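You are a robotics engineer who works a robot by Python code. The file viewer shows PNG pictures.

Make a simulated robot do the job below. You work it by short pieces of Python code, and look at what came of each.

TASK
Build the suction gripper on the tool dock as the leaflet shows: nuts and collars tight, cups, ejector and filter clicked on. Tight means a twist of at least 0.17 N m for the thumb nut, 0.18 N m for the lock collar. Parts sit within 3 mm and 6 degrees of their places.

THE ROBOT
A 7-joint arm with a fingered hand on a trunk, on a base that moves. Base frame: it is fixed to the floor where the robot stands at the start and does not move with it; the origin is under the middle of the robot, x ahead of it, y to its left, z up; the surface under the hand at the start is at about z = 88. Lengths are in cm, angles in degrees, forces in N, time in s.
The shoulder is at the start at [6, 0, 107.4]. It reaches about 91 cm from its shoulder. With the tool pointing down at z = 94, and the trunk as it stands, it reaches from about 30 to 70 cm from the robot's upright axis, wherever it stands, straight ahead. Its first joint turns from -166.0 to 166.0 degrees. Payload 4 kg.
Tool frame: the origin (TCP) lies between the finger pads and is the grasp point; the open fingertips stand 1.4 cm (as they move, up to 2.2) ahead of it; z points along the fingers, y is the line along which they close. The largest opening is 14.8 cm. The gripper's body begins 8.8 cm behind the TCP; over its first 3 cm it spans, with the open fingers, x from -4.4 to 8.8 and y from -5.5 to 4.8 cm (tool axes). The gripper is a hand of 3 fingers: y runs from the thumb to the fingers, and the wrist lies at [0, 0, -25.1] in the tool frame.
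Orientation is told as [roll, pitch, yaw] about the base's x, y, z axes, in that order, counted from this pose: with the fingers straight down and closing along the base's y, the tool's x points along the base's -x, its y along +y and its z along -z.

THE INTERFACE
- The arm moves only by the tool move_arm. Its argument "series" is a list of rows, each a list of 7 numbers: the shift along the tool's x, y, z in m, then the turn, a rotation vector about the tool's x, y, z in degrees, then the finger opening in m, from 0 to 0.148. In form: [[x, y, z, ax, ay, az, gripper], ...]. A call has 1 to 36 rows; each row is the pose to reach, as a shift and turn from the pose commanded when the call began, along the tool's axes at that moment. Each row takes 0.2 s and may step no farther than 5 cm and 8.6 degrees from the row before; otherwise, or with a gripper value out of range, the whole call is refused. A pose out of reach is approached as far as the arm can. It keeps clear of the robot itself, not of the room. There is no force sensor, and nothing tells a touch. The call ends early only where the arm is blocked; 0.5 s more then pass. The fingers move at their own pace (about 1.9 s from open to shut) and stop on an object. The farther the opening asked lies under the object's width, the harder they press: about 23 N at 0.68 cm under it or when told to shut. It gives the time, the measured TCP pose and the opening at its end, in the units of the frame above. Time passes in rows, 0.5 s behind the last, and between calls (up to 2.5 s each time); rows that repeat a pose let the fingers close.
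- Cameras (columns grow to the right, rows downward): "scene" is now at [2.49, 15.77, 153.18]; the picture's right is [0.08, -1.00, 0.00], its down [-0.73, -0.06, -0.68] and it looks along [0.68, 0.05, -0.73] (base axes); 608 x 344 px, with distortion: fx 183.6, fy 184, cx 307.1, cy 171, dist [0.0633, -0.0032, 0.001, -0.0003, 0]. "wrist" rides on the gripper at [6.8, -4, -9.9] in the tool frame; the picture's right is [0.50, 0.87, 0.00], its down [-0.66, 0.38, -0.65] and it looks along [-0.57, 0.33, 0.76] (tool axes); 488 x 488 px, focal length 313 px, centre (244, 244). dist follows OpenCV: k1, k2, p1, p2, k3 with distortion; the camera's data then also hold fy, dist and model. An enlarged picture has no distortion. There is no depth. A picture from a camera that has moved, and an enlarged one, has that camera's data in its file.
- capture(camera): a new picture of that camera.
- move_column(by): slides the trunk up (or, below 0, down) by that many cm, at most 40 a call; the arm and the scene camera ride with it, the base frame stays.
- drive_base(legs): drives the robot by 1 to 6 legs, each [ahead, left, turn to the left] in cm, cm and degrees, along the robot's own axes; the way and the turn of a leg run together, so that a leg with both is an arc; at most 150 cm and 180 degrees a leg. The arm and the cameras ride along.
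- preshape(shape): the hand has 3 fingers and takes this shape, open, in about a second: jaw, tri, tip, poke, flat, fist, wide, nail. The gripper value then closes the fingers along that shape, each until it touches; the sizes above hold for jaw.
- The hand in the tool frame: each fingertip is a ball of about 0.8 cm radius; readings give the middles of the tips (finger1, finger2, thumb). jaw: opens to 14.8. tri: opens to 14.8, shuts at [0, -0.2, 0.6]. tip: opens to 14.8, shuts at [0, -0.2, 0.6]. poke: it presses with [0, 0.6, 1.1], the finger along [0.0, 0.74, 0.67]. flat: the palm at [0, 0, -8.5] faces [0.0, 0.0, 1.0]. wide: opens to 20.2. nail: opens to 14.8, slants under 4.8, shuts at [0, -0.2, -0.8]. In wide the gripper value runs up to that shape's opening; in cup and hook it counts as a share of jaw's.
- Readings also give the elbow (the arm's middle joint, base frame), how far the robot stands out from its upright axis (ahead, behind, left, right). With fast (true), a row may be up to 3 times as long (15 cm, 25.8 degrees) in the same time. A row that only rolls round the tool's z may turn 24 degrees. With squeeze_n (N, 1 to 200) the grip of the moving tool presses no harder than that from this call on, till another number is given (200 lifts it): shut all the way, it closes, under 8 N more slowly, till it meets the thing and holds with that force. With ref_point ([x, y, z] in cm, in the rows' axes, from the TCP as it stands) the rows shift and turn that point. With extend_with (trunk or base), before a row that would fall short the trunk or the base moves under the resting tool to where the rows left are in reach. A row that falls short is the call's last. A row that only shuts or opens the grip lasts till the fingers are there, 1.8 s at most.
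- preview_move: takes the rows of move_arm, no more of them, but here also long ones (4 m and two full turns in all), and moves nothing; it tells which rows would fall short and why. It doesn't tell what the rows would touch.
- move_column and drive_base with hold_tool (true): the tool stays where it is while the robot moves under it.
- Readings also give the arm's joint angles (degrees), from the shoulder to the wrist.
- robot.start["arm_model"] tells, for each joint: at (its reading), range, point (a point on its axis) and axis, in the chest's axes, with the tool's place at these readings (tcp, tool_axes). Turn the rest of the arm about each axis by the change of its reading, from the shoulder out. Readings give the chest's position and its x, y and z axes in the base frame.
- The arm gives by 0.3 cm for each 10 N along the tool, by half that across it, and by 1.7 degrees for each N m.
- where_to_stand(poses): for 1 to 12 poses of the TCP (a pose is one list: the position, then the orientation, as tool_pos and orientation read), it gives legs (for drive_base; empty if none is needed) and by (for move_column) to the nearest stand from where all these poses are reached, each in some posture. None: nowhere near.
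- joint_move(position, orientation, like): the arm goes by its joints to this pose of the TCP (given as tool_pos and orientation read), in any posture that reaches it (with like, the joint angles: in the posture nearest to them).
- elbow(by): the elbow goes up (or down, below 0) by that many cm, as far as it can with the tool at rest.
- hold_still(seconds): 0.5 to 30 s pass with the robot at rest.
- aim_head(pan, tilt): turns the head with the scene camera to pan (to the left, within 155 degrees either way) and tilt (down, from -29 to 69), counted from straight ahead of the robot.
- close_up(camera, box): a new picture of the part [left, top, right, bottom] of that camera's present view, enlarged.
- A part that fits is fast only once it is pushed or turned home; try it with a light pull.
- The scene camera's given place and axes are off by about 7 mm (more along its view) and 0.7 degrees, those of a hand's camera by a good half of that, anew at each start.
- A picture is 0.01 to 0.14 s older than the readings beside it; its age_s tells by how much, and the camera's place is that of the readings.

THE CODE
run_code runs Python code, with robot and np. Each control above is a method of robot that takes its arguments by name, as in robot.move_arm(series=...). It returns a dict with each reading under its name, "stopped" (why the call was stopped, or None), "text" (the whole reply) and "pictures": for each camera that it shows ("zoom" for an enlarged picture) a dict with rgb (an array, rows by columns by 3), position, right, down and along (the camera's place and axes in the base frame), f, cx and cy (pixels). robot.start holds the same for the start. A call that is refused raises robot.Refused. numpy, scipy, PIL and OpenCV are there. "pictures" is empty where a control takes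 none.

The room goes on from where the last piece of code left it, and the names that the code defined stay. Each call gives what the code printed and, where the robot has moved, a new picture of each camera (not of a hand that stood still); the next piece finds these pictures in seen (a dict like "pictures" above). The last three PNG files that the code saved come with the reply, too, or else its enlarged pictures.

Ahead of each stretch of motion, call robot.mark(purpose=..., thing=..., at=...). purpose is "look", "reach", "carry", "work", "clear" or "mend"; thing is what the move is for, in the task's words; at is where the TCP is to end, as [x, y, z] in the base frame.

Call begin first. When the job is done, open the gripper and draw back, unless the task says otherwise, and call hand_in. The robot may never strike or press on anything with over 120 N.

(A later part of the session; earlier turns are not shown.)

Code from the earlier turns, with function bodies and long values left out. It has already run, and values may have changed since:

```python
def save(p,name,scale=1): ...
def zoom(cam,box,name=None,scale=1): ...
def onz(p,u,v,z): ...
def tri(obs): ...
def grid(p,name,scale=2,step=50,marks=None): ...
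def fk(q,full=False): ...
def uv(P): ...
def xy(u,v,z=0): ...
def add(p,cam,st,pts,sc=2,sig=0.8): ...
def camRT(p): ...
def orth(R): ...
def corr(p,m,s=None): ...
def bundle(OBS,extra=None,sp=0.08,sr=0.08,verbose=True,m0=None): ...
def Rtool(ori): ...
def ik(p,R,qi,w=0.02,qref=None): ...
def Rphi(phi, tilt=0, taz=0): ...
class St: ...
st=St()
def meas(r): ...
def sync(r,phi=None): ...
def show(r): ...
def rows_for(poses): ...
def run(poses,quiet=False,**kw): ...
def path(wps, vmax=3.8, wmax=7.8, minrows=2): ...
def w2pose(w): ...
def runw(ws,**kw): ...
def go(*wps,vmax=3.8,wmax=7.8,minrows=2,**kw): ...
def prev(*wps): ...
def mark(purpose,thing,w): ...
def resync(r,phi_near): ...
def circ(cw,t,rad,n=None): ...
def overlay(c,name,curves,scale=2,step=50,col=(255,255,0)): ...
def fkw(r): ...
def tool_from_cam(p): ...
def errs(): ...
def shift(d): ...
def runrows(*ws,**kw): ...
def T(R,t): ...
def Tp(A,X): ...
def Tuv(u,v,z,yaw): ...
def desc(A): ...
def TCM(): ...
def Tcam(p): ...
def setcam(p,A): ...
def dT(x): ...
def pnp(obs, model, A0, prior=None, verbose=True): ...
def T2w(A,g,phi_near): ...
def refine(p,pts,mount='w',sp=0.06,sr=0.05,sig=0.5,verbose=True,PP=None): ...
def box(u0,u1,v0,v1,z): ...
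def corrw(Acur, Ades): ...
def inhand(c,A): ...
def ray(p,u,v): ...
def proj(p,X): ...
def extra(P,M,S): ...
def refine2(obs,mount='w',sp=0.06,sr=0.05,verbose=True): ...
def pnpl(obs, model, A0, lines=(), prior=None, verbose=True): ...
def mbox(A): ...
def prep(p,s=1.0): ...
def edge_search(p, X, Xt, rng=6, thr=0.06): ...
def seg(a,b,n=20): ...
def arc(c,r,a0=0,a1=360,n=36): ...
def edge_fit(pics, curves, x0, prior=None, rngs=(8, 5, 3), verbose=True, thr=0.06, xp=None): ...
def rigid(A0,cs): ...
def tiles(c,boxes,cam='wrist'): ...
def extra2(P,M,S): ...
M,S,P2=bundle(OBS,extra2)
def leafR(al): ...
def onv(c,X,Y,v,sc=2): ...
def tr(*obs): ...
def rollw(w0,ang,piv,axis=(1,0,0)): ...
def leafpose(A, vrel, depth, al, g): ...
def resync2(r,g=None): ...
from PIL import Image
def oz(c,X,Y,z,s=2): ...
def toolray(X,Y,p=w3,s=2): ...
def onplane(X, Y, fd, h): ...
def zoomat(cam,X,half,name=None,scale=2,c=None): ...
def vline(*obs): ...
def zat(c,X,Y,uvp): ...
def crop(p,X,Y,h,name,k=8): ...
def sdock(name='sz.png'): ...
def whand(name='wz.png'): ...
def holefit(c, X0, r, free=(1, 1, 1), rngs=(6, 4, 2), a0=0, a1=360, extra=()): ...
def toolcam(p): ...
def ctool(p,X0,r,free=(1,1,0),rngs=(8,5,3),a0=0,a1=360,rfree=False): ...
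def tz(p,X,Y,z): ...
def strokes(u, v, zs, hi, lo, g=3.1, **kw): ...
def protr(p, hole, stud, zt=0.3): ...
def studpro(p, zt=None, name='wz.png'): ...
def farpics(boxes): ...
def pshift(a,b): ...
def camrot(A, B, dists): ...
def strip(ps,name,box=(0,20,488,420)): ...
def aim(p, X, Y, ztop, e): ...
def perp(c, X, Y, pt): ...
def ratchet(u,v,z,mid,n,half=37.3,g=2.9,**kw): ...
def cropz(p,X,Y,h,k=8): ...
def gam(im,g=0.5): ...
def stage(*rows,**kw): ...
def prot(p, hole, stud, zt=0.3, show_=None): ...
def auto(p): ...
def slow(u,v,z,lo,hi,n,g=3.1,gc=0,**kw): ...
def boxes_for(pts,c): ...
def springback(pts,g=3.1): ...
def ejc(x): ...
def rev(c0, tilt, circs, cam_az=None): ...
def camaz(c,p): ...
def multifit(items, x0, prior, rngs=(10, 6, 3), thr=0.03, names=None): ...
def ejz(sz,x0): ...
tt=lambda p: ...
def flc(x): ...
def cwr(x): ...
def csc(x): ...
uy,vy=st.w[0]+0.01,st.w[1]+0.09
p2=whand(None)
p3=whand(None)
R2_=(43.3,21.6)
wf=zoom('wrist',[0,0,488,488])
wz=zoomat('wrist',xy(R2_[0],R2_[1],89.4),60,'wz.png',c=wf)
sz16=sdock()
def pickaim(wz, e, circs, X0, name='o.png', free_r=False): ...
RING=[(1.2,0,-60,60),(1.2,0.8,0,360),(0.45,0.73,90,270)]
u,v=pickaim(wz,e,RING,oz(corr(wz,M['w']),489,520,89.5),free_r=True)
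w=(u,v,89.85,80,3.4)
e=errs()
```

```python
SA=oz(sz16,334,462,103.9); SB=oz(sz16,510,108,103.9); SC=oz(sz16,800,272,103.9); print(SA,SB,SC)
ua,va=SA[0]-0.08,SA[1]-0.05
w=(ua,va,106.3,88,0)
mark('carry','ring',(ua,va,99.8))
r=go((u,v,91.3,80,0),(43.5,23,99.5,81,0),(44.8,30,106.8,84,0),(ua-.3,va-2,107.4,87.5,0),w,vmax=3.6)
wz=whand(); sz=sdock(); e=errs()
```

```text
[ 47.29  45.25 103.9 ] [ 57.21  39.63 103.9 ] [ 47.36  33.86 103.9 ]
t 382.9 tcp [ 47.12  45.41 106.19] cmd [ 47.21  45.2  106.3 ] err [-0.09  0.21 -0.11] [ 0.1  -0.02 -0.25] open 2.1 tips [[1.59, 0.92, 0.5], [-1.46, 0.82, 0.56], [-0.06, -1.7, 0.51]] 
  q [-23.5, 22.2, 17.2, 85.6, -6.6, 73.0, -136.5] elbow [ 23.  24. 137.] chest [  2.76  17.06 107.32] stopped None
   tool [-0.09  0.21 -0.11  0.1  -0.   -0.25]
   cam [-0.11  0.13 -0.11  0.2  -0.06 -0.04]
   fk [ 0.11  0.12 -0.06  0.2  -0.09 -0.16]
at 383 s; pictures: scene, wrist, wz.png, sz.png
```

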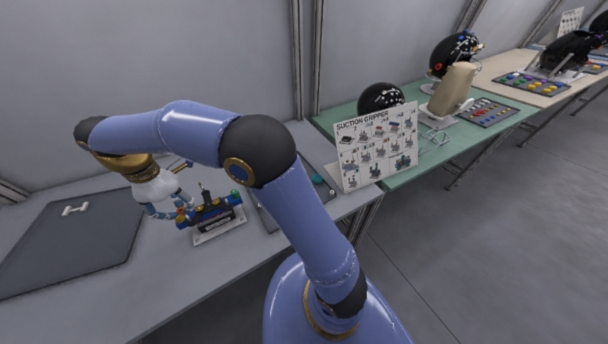

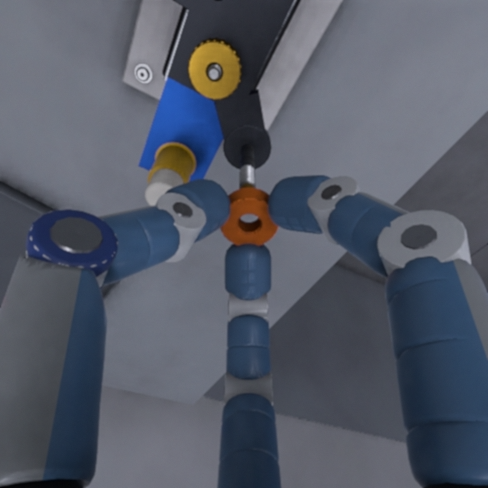

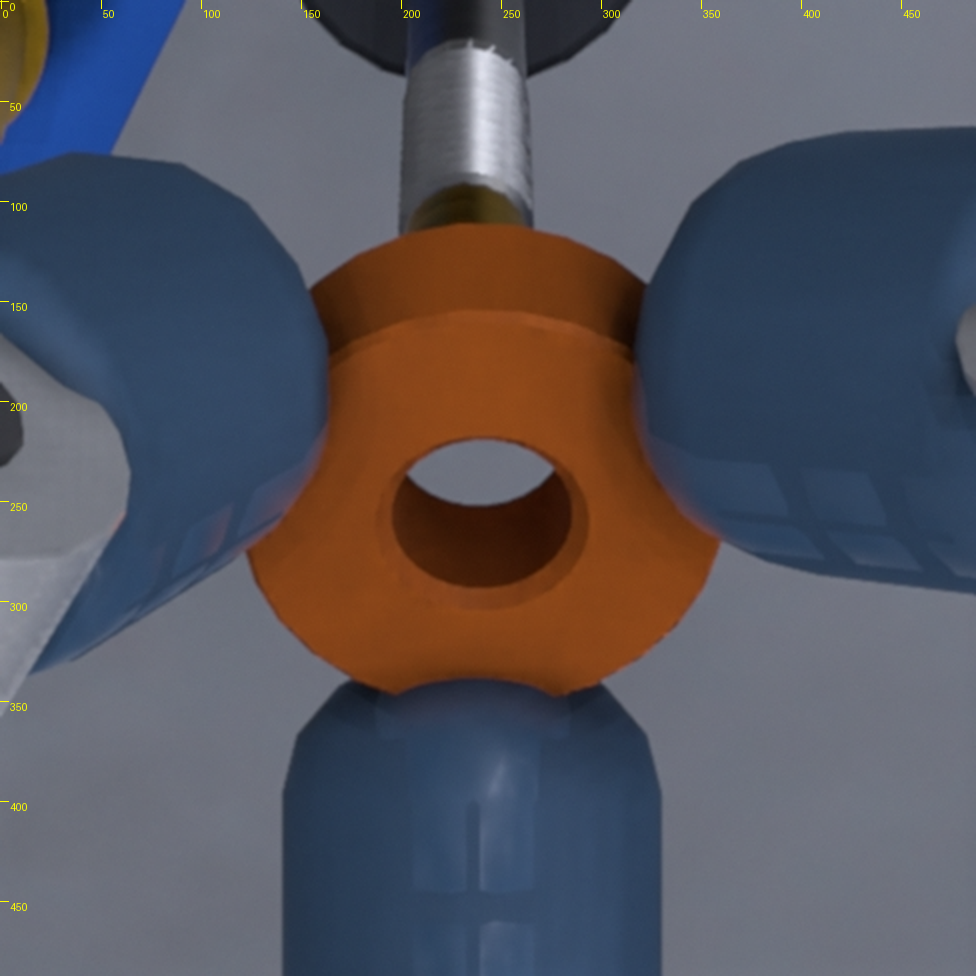

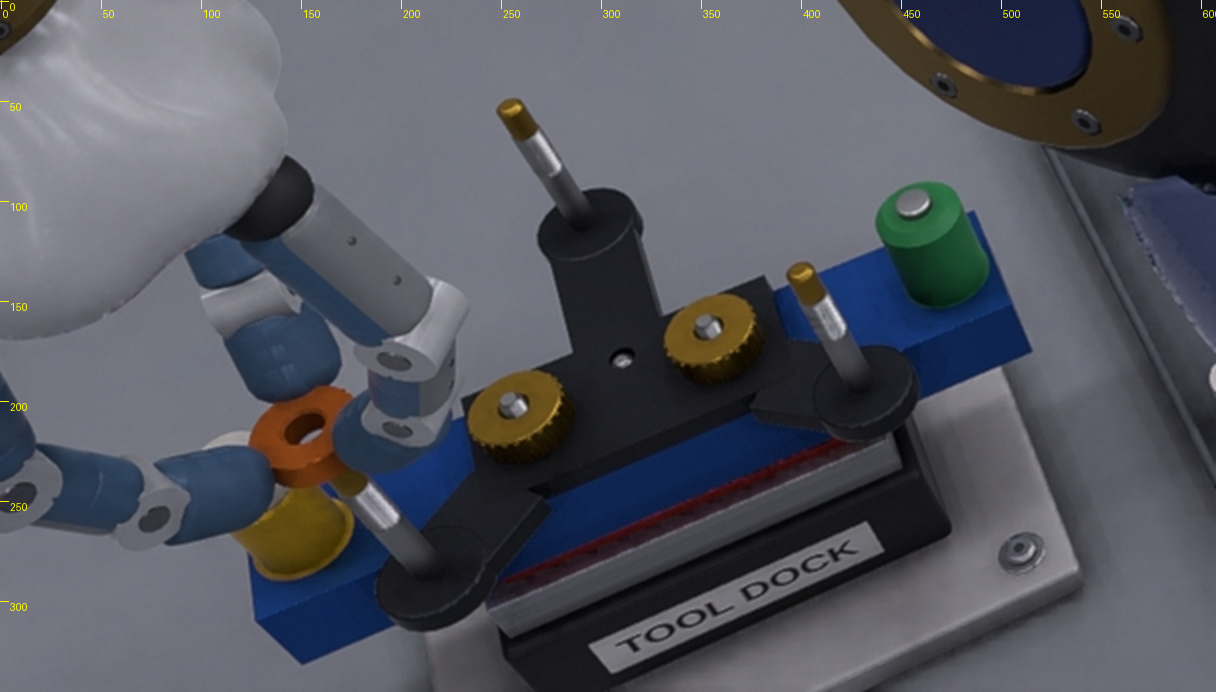

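```python
def sil(c,uvp,r_,z0,z1,n=14):
    a=np.radians(camaz(c,uvp)); out=[]
    for s in (-1,1):
        p=np.array(uvp[:2])+r_*np.array([np.cos(a+s*np.pi/2),np.sin(a+s*np.pi/2)]); out.append(seg(xy(p[0],p[1],z0),xy(p[0],p[1],z1),n))
    return out
for nm,S in (('A',SA),('B',SB),('C',SC)):
    az=camaz(sz16,S)
    cur=lambda x:sil(sz16,x[:2],0.4,101.6,102.6)+sil(sz16,x[:2],0.35,103,103.6,6)+rev([x[0],x[1],x[2]],(0,0),[(0.35,-0.1,120,240)],az)+rev([x[0],x[1],x[3]],(0,0),[(0.35,0,-60,60)],az)+rev([x[0],x[1],x[4]],(0,0),[(0.4,0,-60,60)],az)+rev([x[0],x[1],98.35],(0,0),[(1.4,0,-60,60) if nm!='B' else (1.4,0,100,260)],az)
    y=multifit([(sz16,cur)],[S[0],S[1],103.9,102.85,101.4],[1]*5,rngs=(8,6,4),names=['o%s.png'%nm]); print(nm,y.round(2))
ims=[Image.open('oA.png').crop((300,430,520,650)),Image.open('oB.png').crop((470,70,690,290)),Image.open('oC.png').crop((740,240,960,460))]
Image.fromarray(np.hstack([np.asarray(i.resize((550,550),Image.BICUBIC)) for i in ims])).save('o.png')
import os
for n in 'ABC': os.remove('o%s.png'%n)
```

```text
fit n 99 inliers 75
A [ 47.3   45.3  103.93 102.81 101.18]
  fit n 104 inliers 87
B [ 57.2   39.64 103.99 102.88 101.2 ]
  fit n 100 inliers 97
C [ 47.41  33.89 103.92 102.79 101.16]
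at 383 s; pictures: o.png
```

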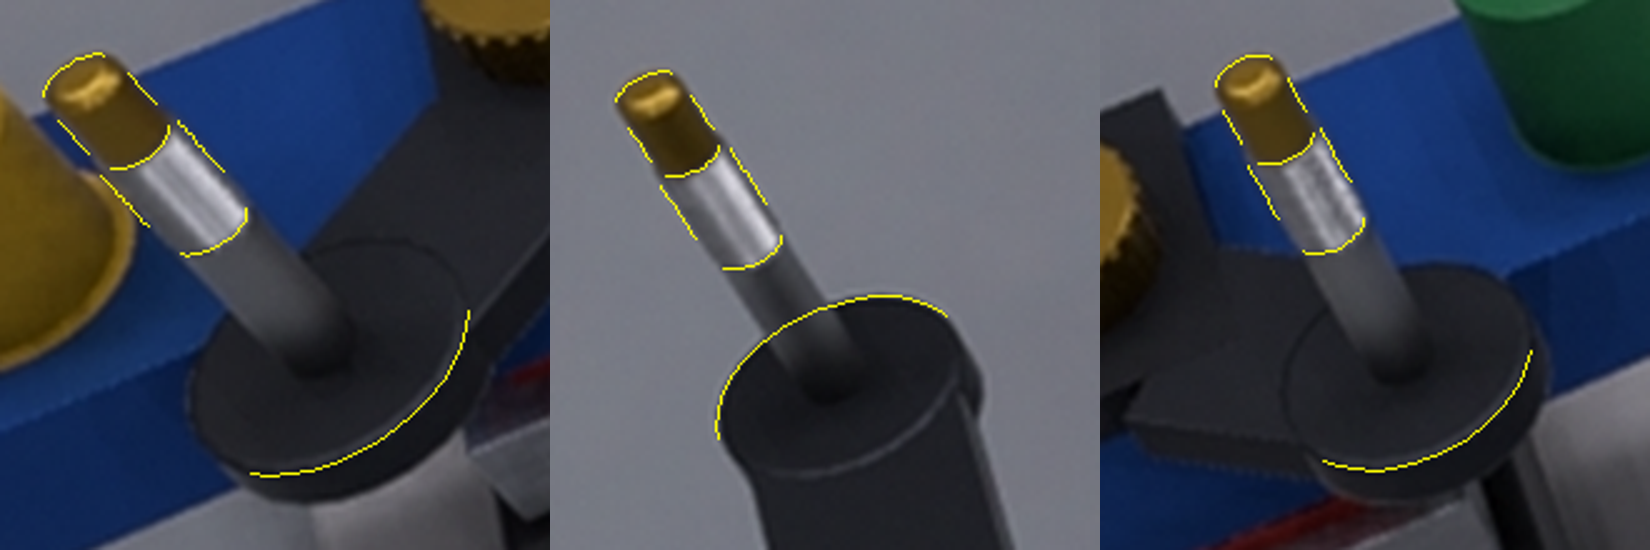

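```python
STEM={'A':np.array([47.3,45.3]),'B':np.array([57.2,39.64]),'C':np.array([47.41,33.89])}
def stemw(c,p,o,az,top=102.7):
    q=np.array(p[:2])+o[:2]
    return sil(c,q,0.4,101.3+o[2],top-0.5+o[2],12)+rev([q[0],q[1],102.8+o[2]],(0,0),[(0.35,0,-50,50)],az)+rev([q[0],q[1],101.17+o[2]],(0,0),[(0.4,0,-50,50)],az)
def stems(c,p,az):
    return sil(c,p,0.4,101.3,102.6,12)+rev([p[0],p[1],102.8],(0,0),[(0.35,0,-60,60)],az)+rev([p[0],p[1],101.17],(0,0),[(0.4,0,-60,60)],az)
def hoverfit(wz,sz,S,cw_,cs_,hw,hs,htop,stw=stemw,sts=stems,tilt0=(0,0),names=('o1.png','o2.png'),rngs=(8,6,4,3)):
    # cw_, cs_: the part's circles seen by the wrist and the scene camera; hw, hs: the middle of its top in both
    cw=corr(wz,M['w']); aw=camaz(cw,S); as_=camaz(sz,S)
    # start: the wrist camera's offset from the stem alone
    o=multifit([(cw,lambda o:stw(cw,S,o,aw))],[0.08,0,0.15],[.1,.1,.1],rngs=(16,10,5))
    cw2=dict(cw); cw2['position']=cw['position']-xy(*o)
    X,er=tri([(cw2,hw[0]/2-.5,hw[1]/2-.5),(sz,hs[0]/2-.5,hs[1]/2-.5)]); X=uv(X)
    cwr=lambda x:rev(x[:3]+x[7:10],x[3:5],cw_,aw)+stw(cw,x[5:7],x[7:10],aw)
    csc=lambda x:rev(x[:3],x[3:5],cs_,as_)+sts(sz,x[5:7],as_)
    x0=np.r_[X[:2]-htop*np.radians(tilt0),X[2]-htop,tilt0,S,o]
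    x=multifit([(cw,cwr),(sz,csc)],x0,[1,1,1,5,5,.1,.1,.15,.15,.15],rngs=rngs,names=list(names))
    print('  foot',x[:3].round(2),'lean',x[3:5].round(1),'stem',x[5:7].round(2),'wrist off',x[7:].round(2),'| offset at foot',(x[:2]-x[5:7]).round(3))
    if names[1]:
        pc=(np.ravel(proj(sz,xy(S[0],S[1],x[2])))+.5)*2; a=Image.open(names[0]); b=Image.open(names[1]).crop((int(pc[0]-122),int(pc[1]-122),int(pc[0]+122),int(pc[1]+122))).resize((976,976),Image.BICUBIC)
        Image.fromarray(np.hstack([np.asarray(a),np.asarray(b)])).resize((1464,732),Image.LANCZOS).save('fit.png'); os.remove(names[0]); os.remove(names[1])
    return x
RW=[(1.2,0,-40,40),(1.2,0.8,-35,35),(1.2,0.8,100,145),(1.2,0.8,215,260),(0.45,0.73,80,280),(0.45,0.0,135,225)]
RS=[(1.2,0,-30,10),(1.2,0.8,-50,0),(1.2,0.8,100,140),(1.2,0.8,200,250),(0.45,0.73,100,260)]
x=hoverfit(wz,sz,STEM['A'],RW,RS,(482,522),(305,428),0.8)
```

```text
fit n 46 inliers 24
  fit n 224 inliers 176
  foot [ 47.23  45.26 104.76] lean [ 0.7 -2.8] stem [47.29 45.29] wrist off [-0.19  0.17  0.01] | offset at foot [-0.059 -0.033]
at 383 s; pictures: fit.png
```

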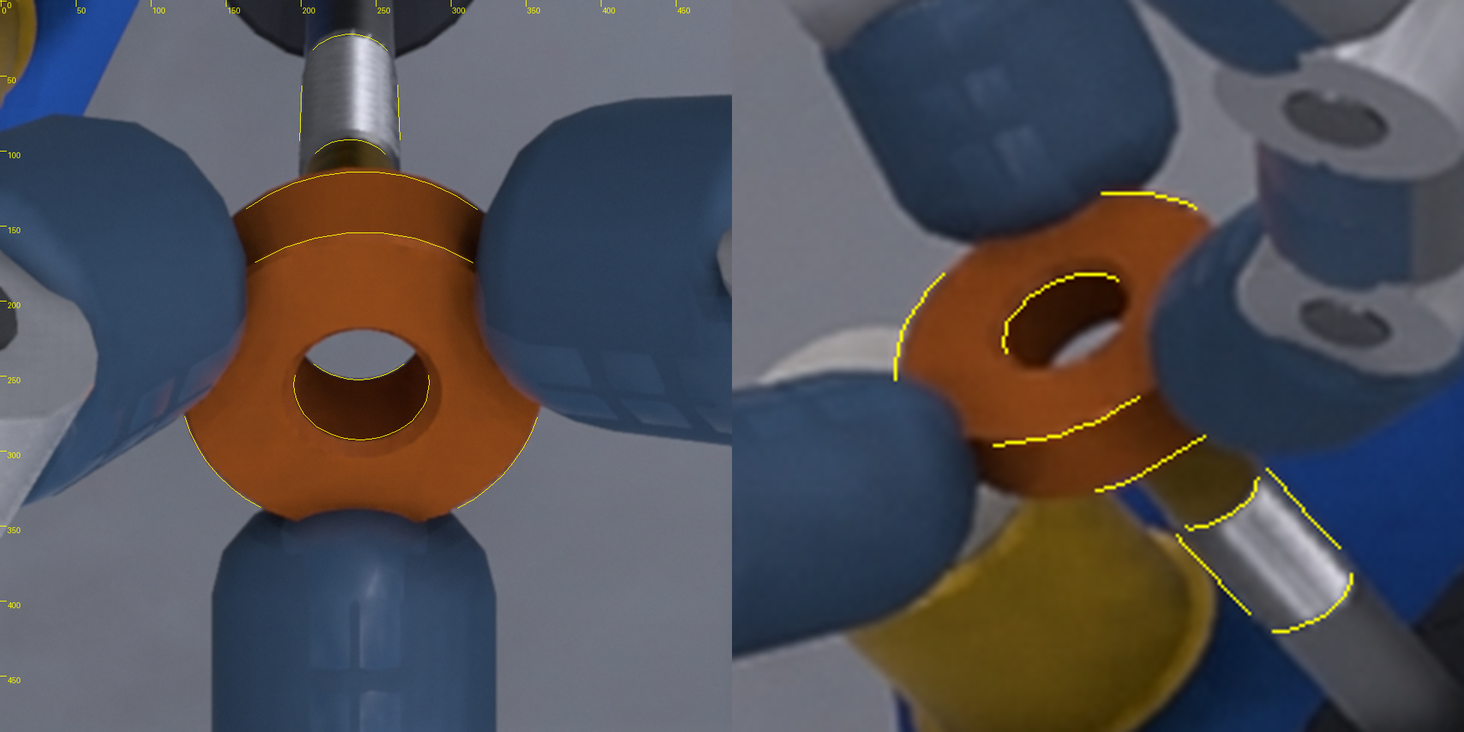

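```python
ua,va=st.w[0]+0.055,st.w[1]+0.05
r=runrows(*[(ua,va,z,88,0) for z in (105.9,105.5,105.1,104.6,104.0,103.5)])
wz=whand(); sz=sdock(); e=errs()
```

```text
t 384.6 tcp [ 47.1   45.41 103.52] cmd [ 47.26  45.25 103.5 ] err [-0.17  0.16  0.02] [ 0.2  -0.04 -0.25] open 1.98 tips [[1.26, 0.76, 0.48], [-1.37, 0.67, 0.47], [0.03, -1.18, 0.26]] 
  q [-23.4, 23.3, 17.2, 88.7, -7.1, 68.9, -136.2] elbow [ 24.  25. 137.] chest [  2.66  17.05 107.43] stopped None
   tool [-0.17  0.16  0.02  0.2  -0.01 -0.25]
   cam [ 0.02  0.1   0.15  0.23 -0.05 -0.07]
   fk [-0.04  0.06  0.27  0.19 -0.11 -0.04]
at 385 s; pictures: scene, wrist, wz.png, sz.png
```

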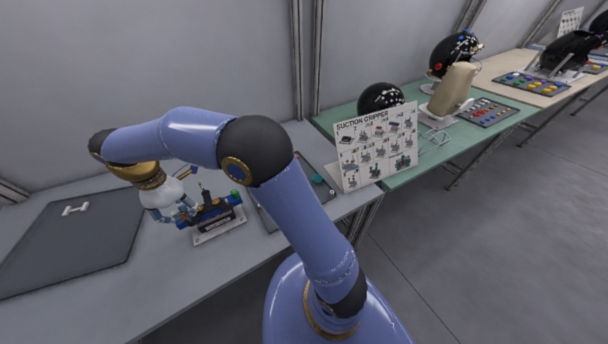

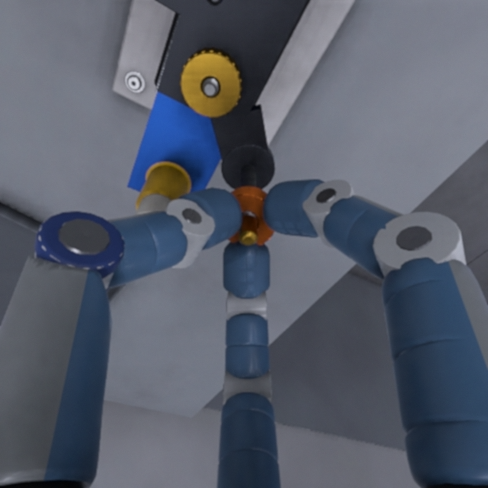

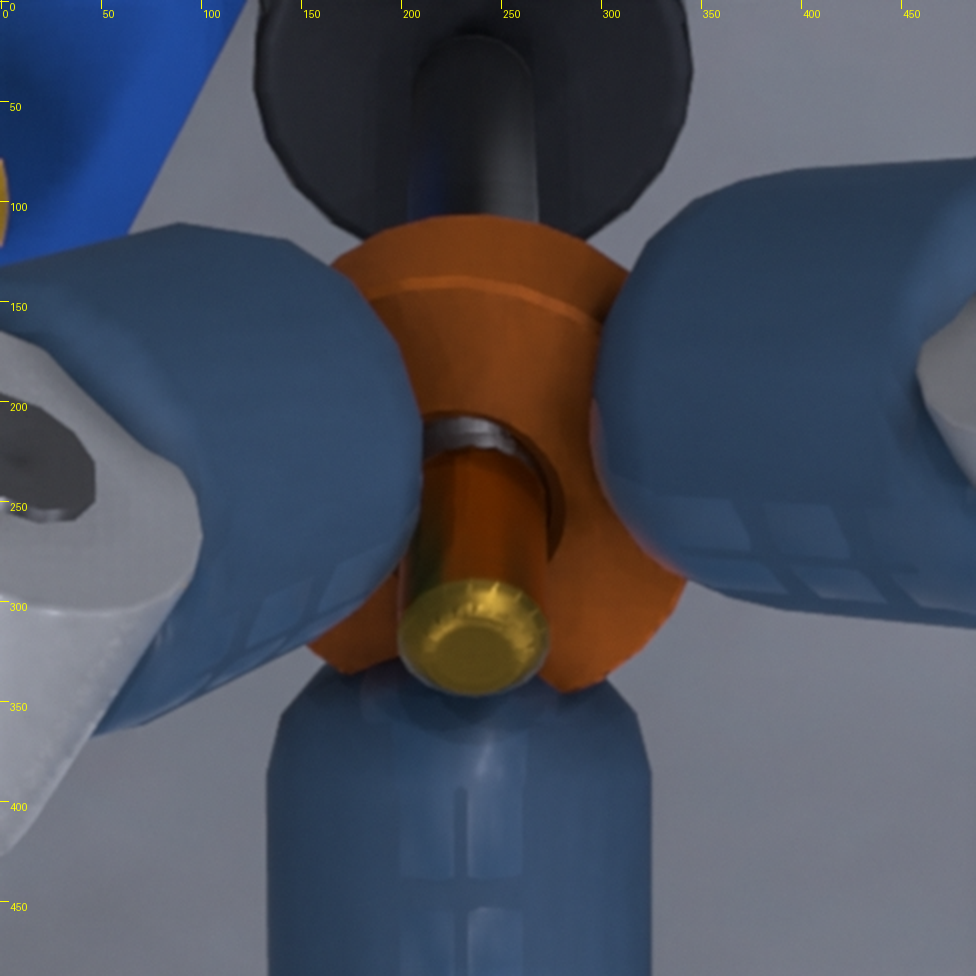

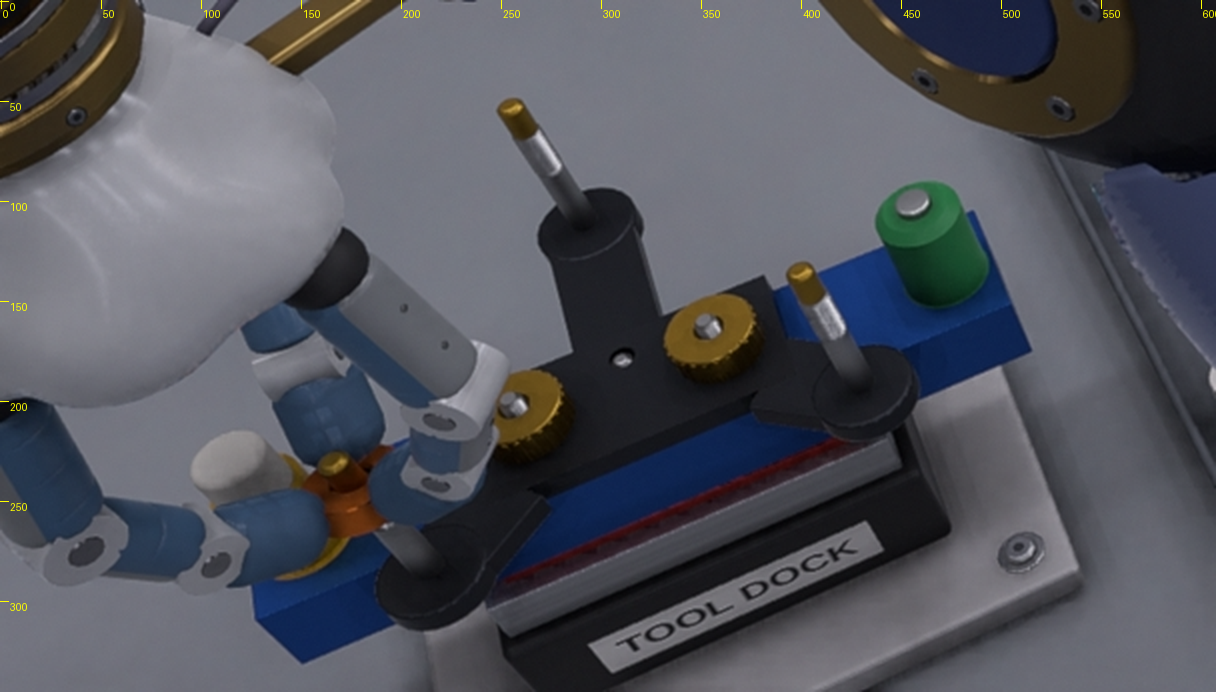

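```python
r=runrows((ua,va,103.5,88,2.15))
wz=whand(); sz=sdock(); e=errs()
```

```text
t 385.3 tcp [ 47.34  45.3  103.56] cmd [ 47.26  45.25 103.5 ] err [0.08 0.05 0.06] [ 0.2  -0.04 -0.25] open 2.15 tips [[1.44, 0.94, 0.49], [-1.42, 0.66, 0.47], [-0.01, -1.3, 0.28]] 
  q [-23.4, 23.4, 17.1, 88.7, -7.1, 68.8, -136.2] elbow [ 23.  25. 136.] chest [  2.68  17.06 107.43] stopped None
   tool [ 0.08  0.05  0.06  0.2  -0.01 -0.25]
   cam [ 0.05  0.09  0.02  0.28 -0.14 -0.22]
   fk [ 0.07  0.03  0.17  0.17 -0.09 -0.15]
at 385 s; pictures: scene, wrist, wz.png, sz.png
```

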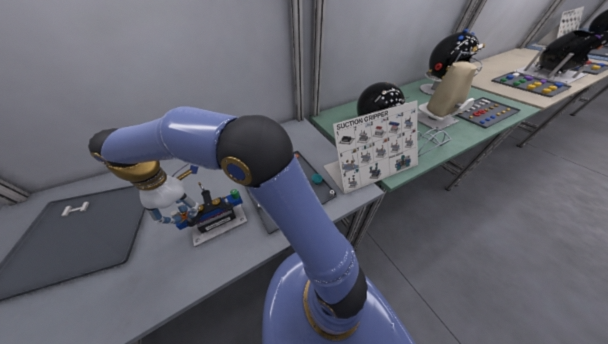

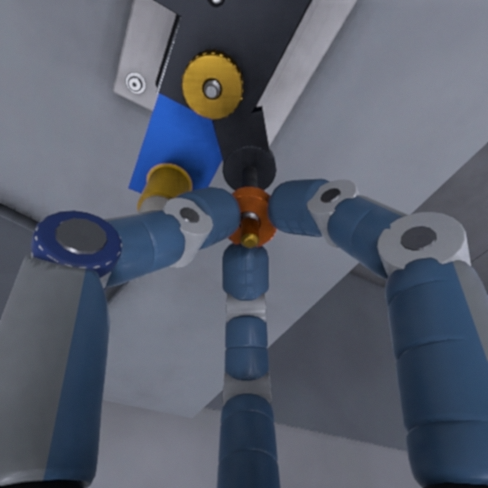

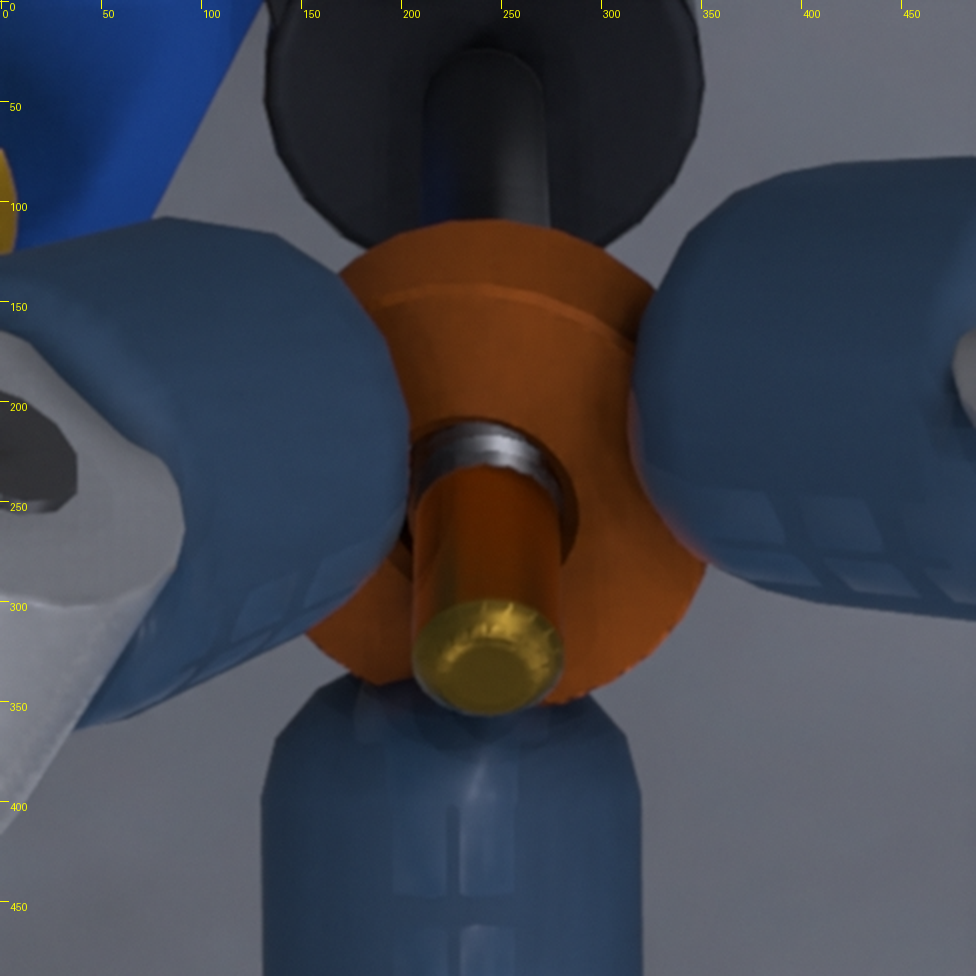

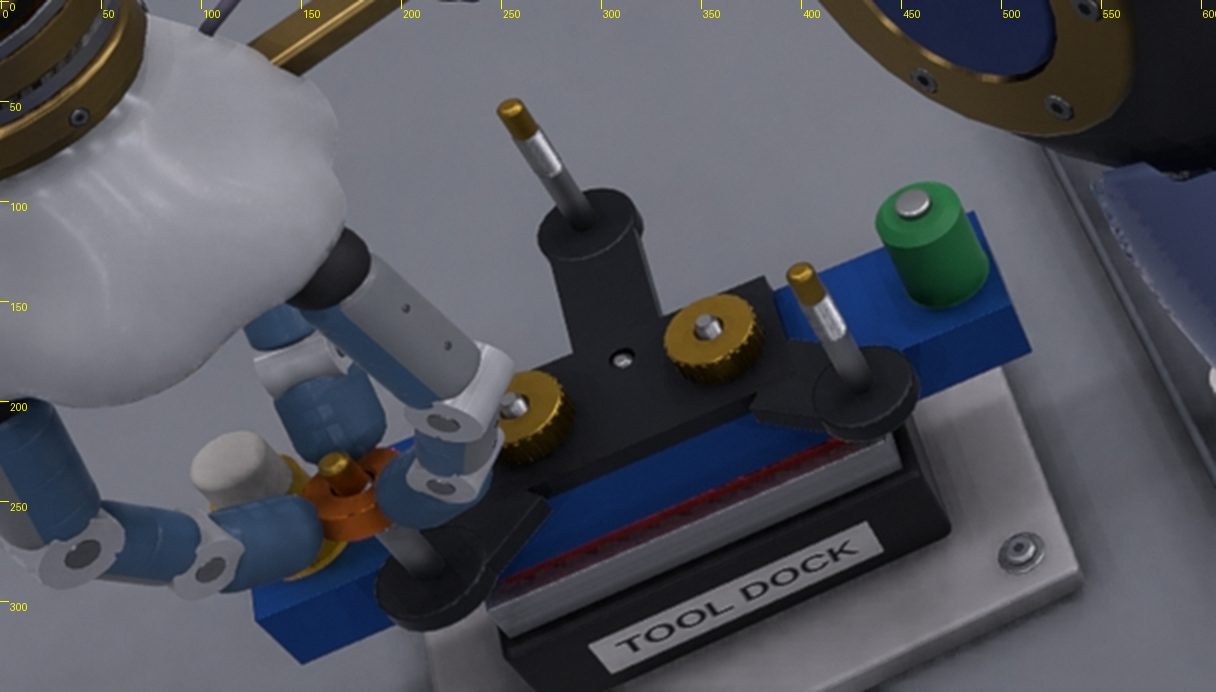

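```python
mark('clear','ring',(ua,va,103.5))
r=runrows((ua,va,103.5,88,3.2))
wz=whand(); sz=sdock(); e=errs()
```

```text
t 386.2 tcp [ 47.46  45.34 103.41] cmd [ 47.26  45.25 103.5 ] err [ 0.19  0.09 -0.09] [ 0.17 -0.14 -0.25] open 3.22 tips [[2.13, 1.26, 0.63], [-2.12, 1.18, 0.63], [-0.02, -2.28, 0.55]] 
  q [-23.4, 23.4, 17.1, 88.7, -7.1, 68.7, -136.2] elbow [ 23.  25. 136.] chest [  2.7   17.06 107.43] stopped None
   tool [ 0.19  0.09 -0.09  0.2  -0.11 -0.25]
   cam [ 0.02  0.02 -0.05  0.2  -0.05 -0.13]
   fk [ 0.12  0.06  0.16  0.24 -0.15 -0.15]
at 386 s; pictures: scene, wrist, wz.png, sz.png
```

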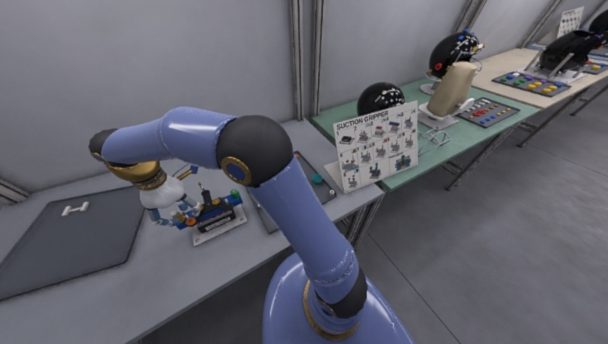

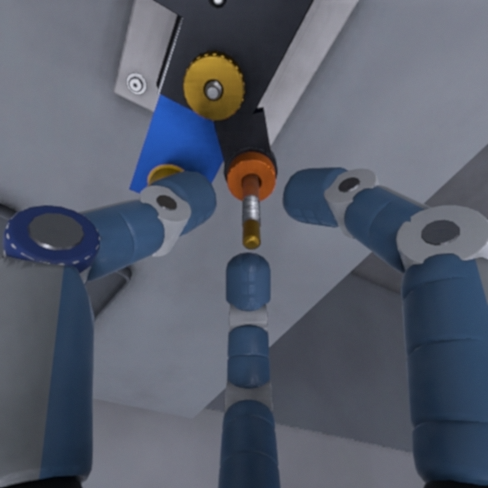

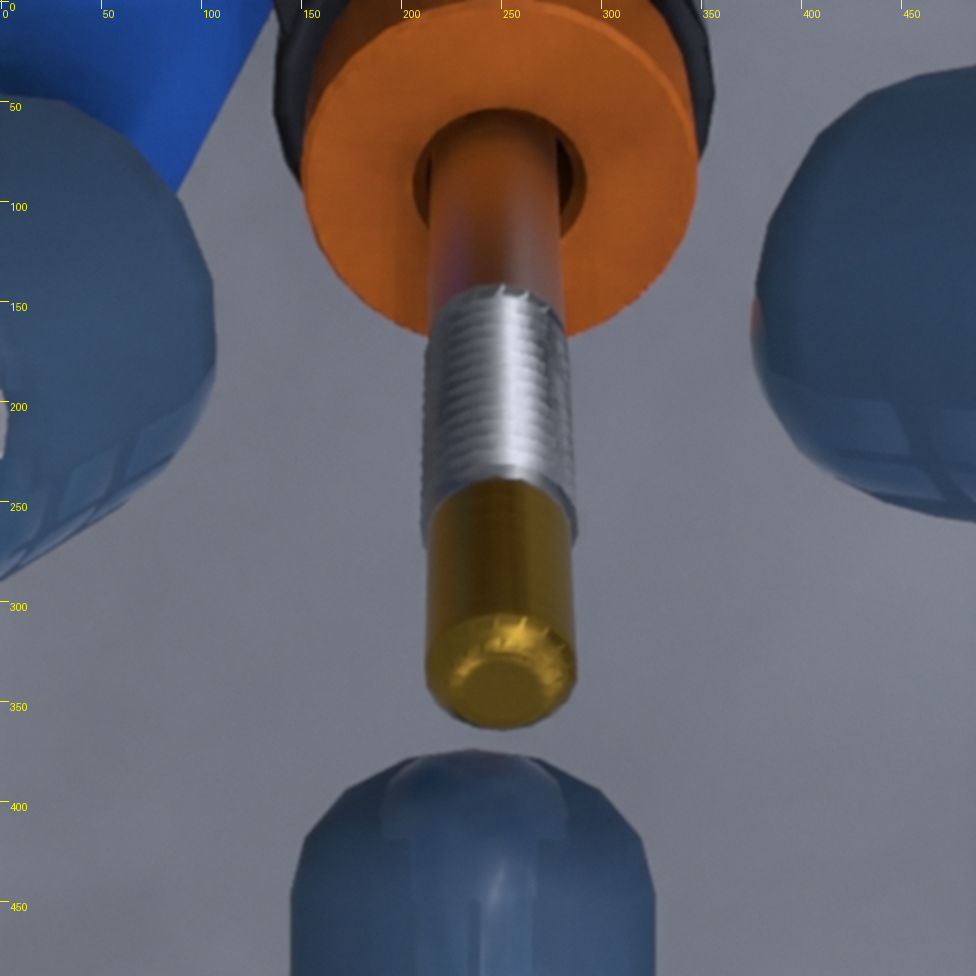

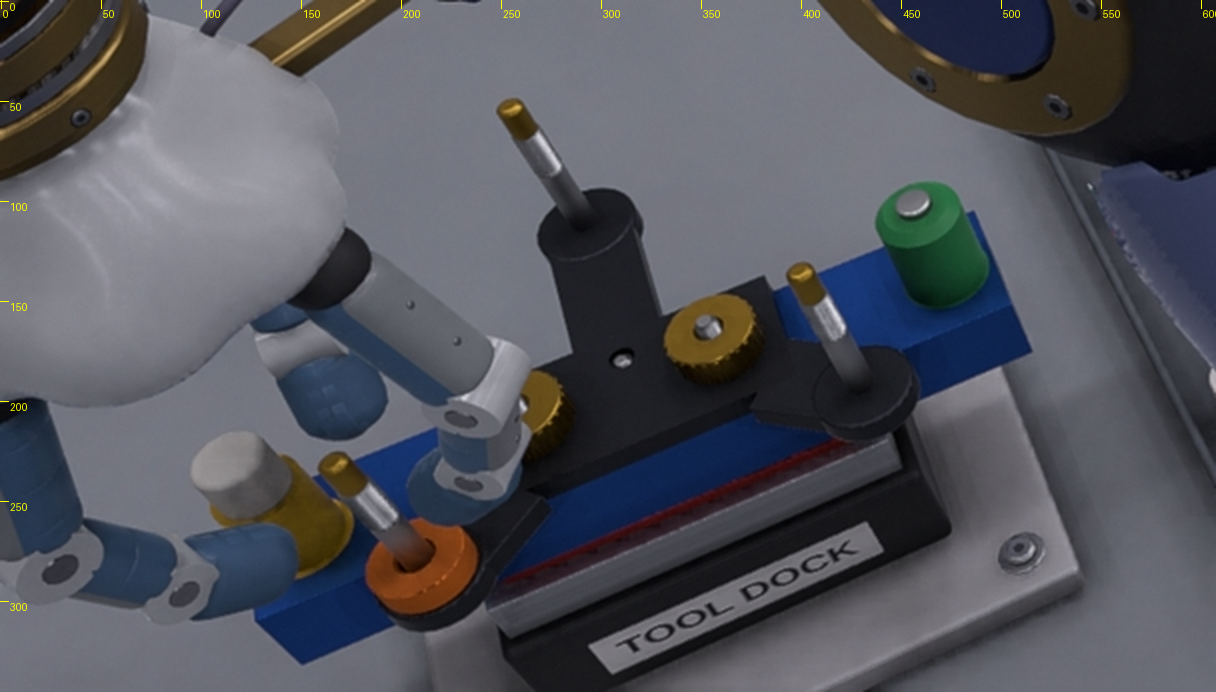

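```python
def hoverpick(thing,p,z,phi,g,via,ztop,circs,free_r=False,**kw):
    w=(p[0]-0.1,p[1]-0.05,z,phi,g); mark('reach',thing,(p[0],p[1],90))
    go(*via,w,vmax=3.9,**kw)
    wf=zoom('wrist',[0,0,488,488]); grid(wf,'wf.png',2)
    wz=zoomat('wrist',xy(p[0],p[1],(ztop+88.7)/2),60,c=wf); e=errs()
    return wz,e
wz,e=hoverpick('ring',(63.72,22.7),92.4,78,3.4,[(ua,va,106,88,3.3),(ua+2.5,va-3,107.2,87,3.4),(58,30,106,82,3.4),(63,23.5,97.5,79,3.4)],89.5,RING)
u,v=pickaim(wz,e,RING,(63.72,22.75))
```

```text
t 388.9 tcp [63.71 22.88 92.28] cmd [63.62 22.65 92.4 ] err [ 0.09  0.23 -0.12] [ 0.15 -0.17  0.05] open 3.38 tips [[2.22, 1.31, 0.6], [-2.22, 1.26, 0.61], [0.05, -2.44, 0.57]] 
  q [-0.9, 42.2, 8.1, 77.0, -5.9, 61.1, -158.3] elbow [ 34.  18. 130.] chest [  2.71  17.05 107.4 ] stopped None
   tool [ 0.09  0.23 -0.12  0.17 -0.14  0.05]
   cam [ 0.02  0.06  0.03  0.24 -0.06 -0.05]
   fk [ 0.12  0.16  0.06  0.27 -0.07  0.  ]
  fit n 82 inliers 81
  part [63.7   22.655  0.996  1.   ]
  in tool [ 0.05 -0.07  2.89] move [ 0.11 -0.06]
at 389 s; pictures: scene, wrist, wf.png, o.png
```

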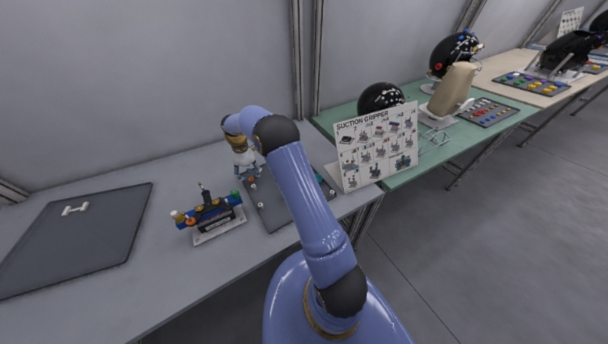

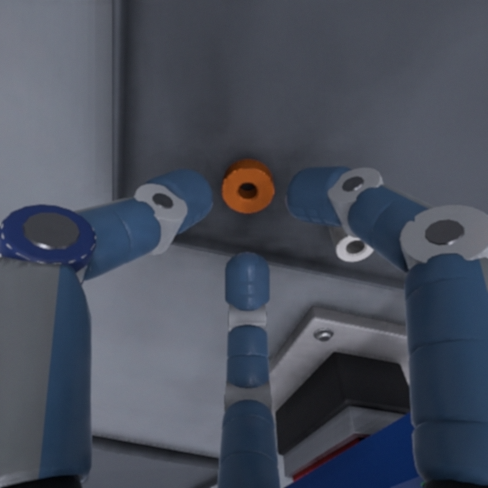

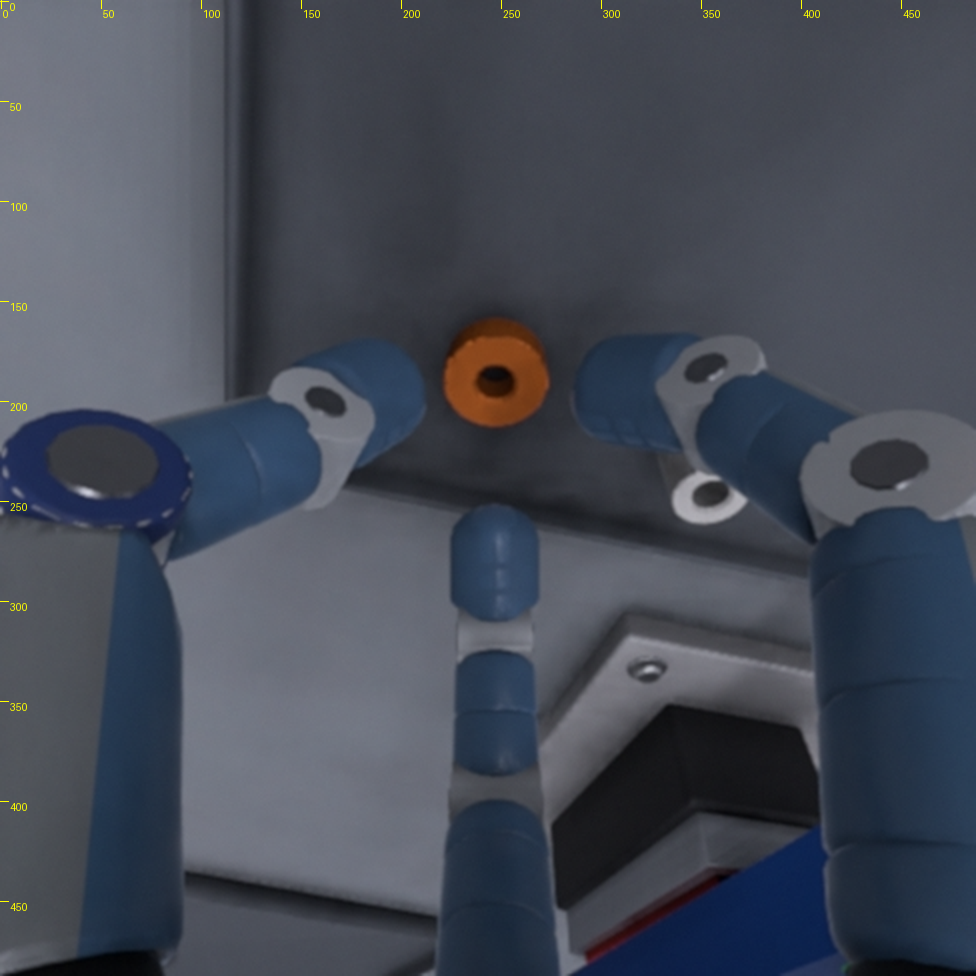

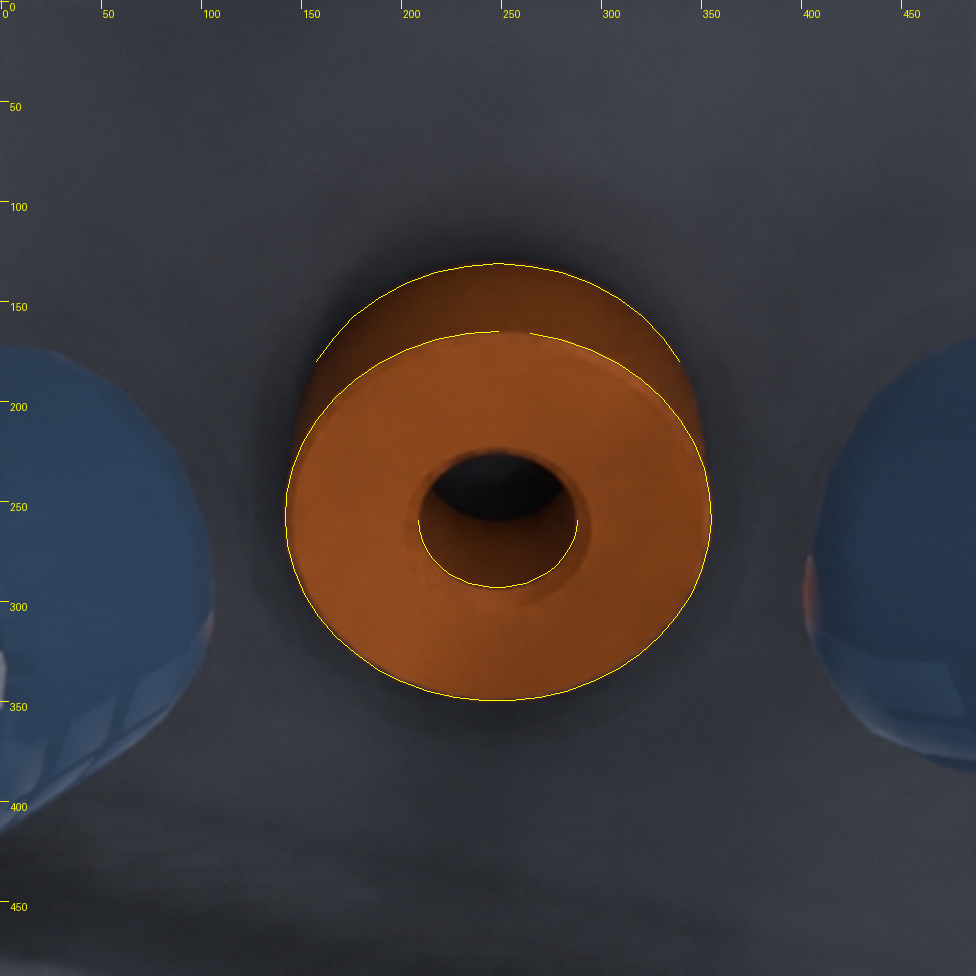

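```python
def grab(u,v,z,phi,g,gc,sq=8,zs=()):
    r=go(*[(u,v,zz,phi,g) for zz in zs],(u,v,z+1.2,phi,g),(u,v,z,phi,g),vmax=1.3)
    r=runrows((u,v,z,phi,gc),squeeze_n=sq); return whand('g.png')
g1=grab(u,v,89.75,78,3.4,1.9); e=errs()
```

```text
t 390.1 tcp [63.84 22.81 89.83] cmd [63.73 22.59 89.75] err [0.11 0.23 0.08] [ 0.11 -0.26  0.15] open 3.4 tips [[2.22, 1.31, 0.6], [-2.1, 1.12, 0.46], [0.05, -2.44, 0.57]] 
  q [-0.7, 44.2, 8.1, 78.0, -6.3, 58.1, -158.2] elbow [ 35.  18. 129.] chest [  2.69  17.04 107.41] stopped None
t 390.8 tcp [63.89 22.8  89.82] cmd [63.73 22.59 89.75] err [0.16 0.21 0.07] [-0.02 -0.32  0.05] open 2.45 tips [[1.8, 0.98, 0.45], [-1.72, 0.87, 0.47], [0.01, -1.94, 0.62]] 
  q [-0.8, 44.2, 8.1, 78.0, -6.5, 57.9, -158.1] elbow [ 35.  18. 129.] chest [  2.69  17.05 107.4 ] stopped None
   tool [ 0.16  0.21  0.07  0.04 -0.31  0.05]
   cam [ 0.19  0.18  0.13  0.19 -0.33  0.05]
   fk [ 0.19  0.11  0.29  0.17 -0.34  0.09]
at 391 s; pictures: scene, wrist, g.png
```

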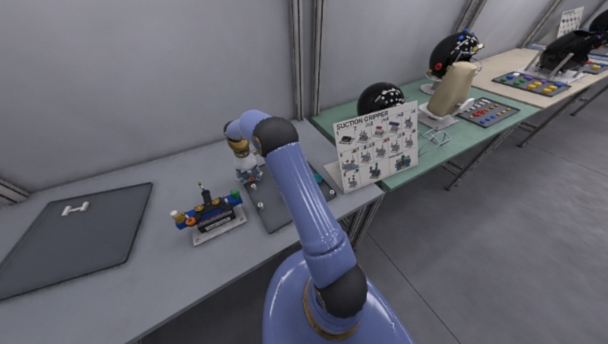

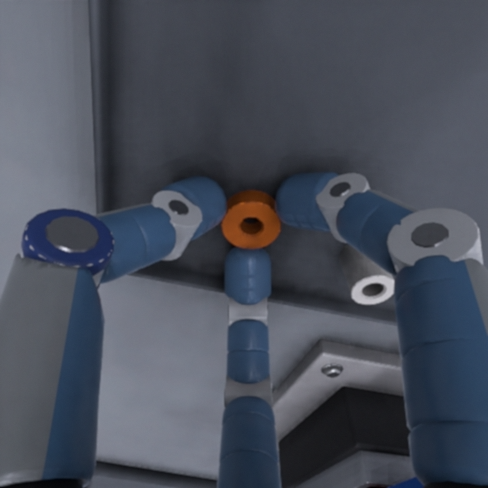

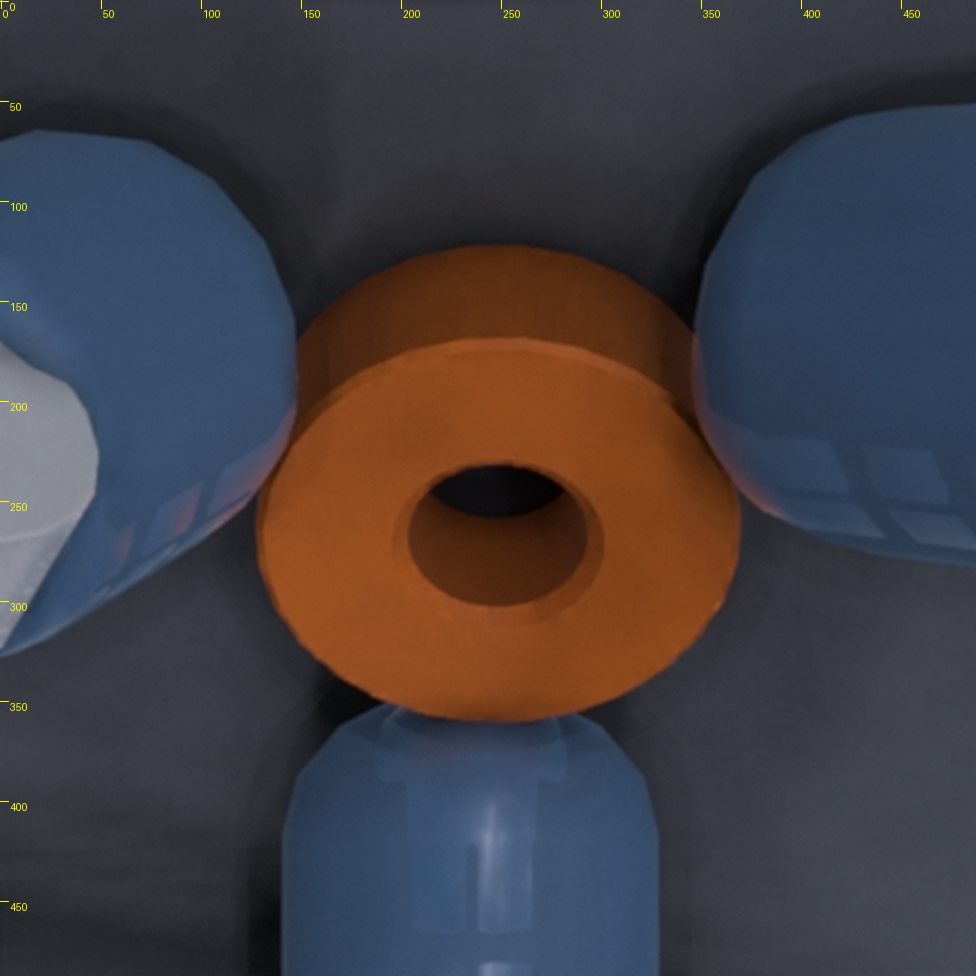

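```python
ub,vb=STEM['B']-[0.06,0.06]
w=(ub,vb,106.2,85,1.9)
mark('carry','ring',(ub,vb,99.8))
ws=[(u,v,89.85,78,1.9),(u,v,90.05,78,1.9),(u,v,90.5,78,1.9)]
w0=st.w.copy(); st.w=np.array(list(ws[-1])+[0,0],float)
ws+=path([(u,v,92.5,78,1.9),(62.8,25,100,80,1.9),(59,35,106.8,84,1.9),(ub+.2,vb-.5,107.2,85,1.9),w],3.6); st.w=w0
r=runw(ws)
wz=whand(); sz=sdock(); e=errs()
```

```text
t 393.7 tcp [ 57.1   39.68 106.23] cmd [ 57.14  39.58 106.2 ] err [-0.04  0.1   0.03] [ 0.12  0.07 -0.25] open 2.38 tips [[1.6, 0.91, 0.51], [-1.47, 0.78, 0.47], [-0.04, -1.65, 0.52]] 
  q [-17.6, 32.4, 12.1, 69.1, -6.5, 79.1, -145.7] elbow [ 28.  24. 134.] chest [  2.75  17.12 107.25] stopped None
   tool [-0.04  0.1   0.03  0.11  0.09 -0.25]
   cam [-0.05 -0.03 -0.05  0.24  0.01 -0.25]
   fk [ 0.04  0.02 -0.03  0.07 -0.01 -0.28]
at 394 s; pictures: scene, wrist, wz.png, sz.png
```

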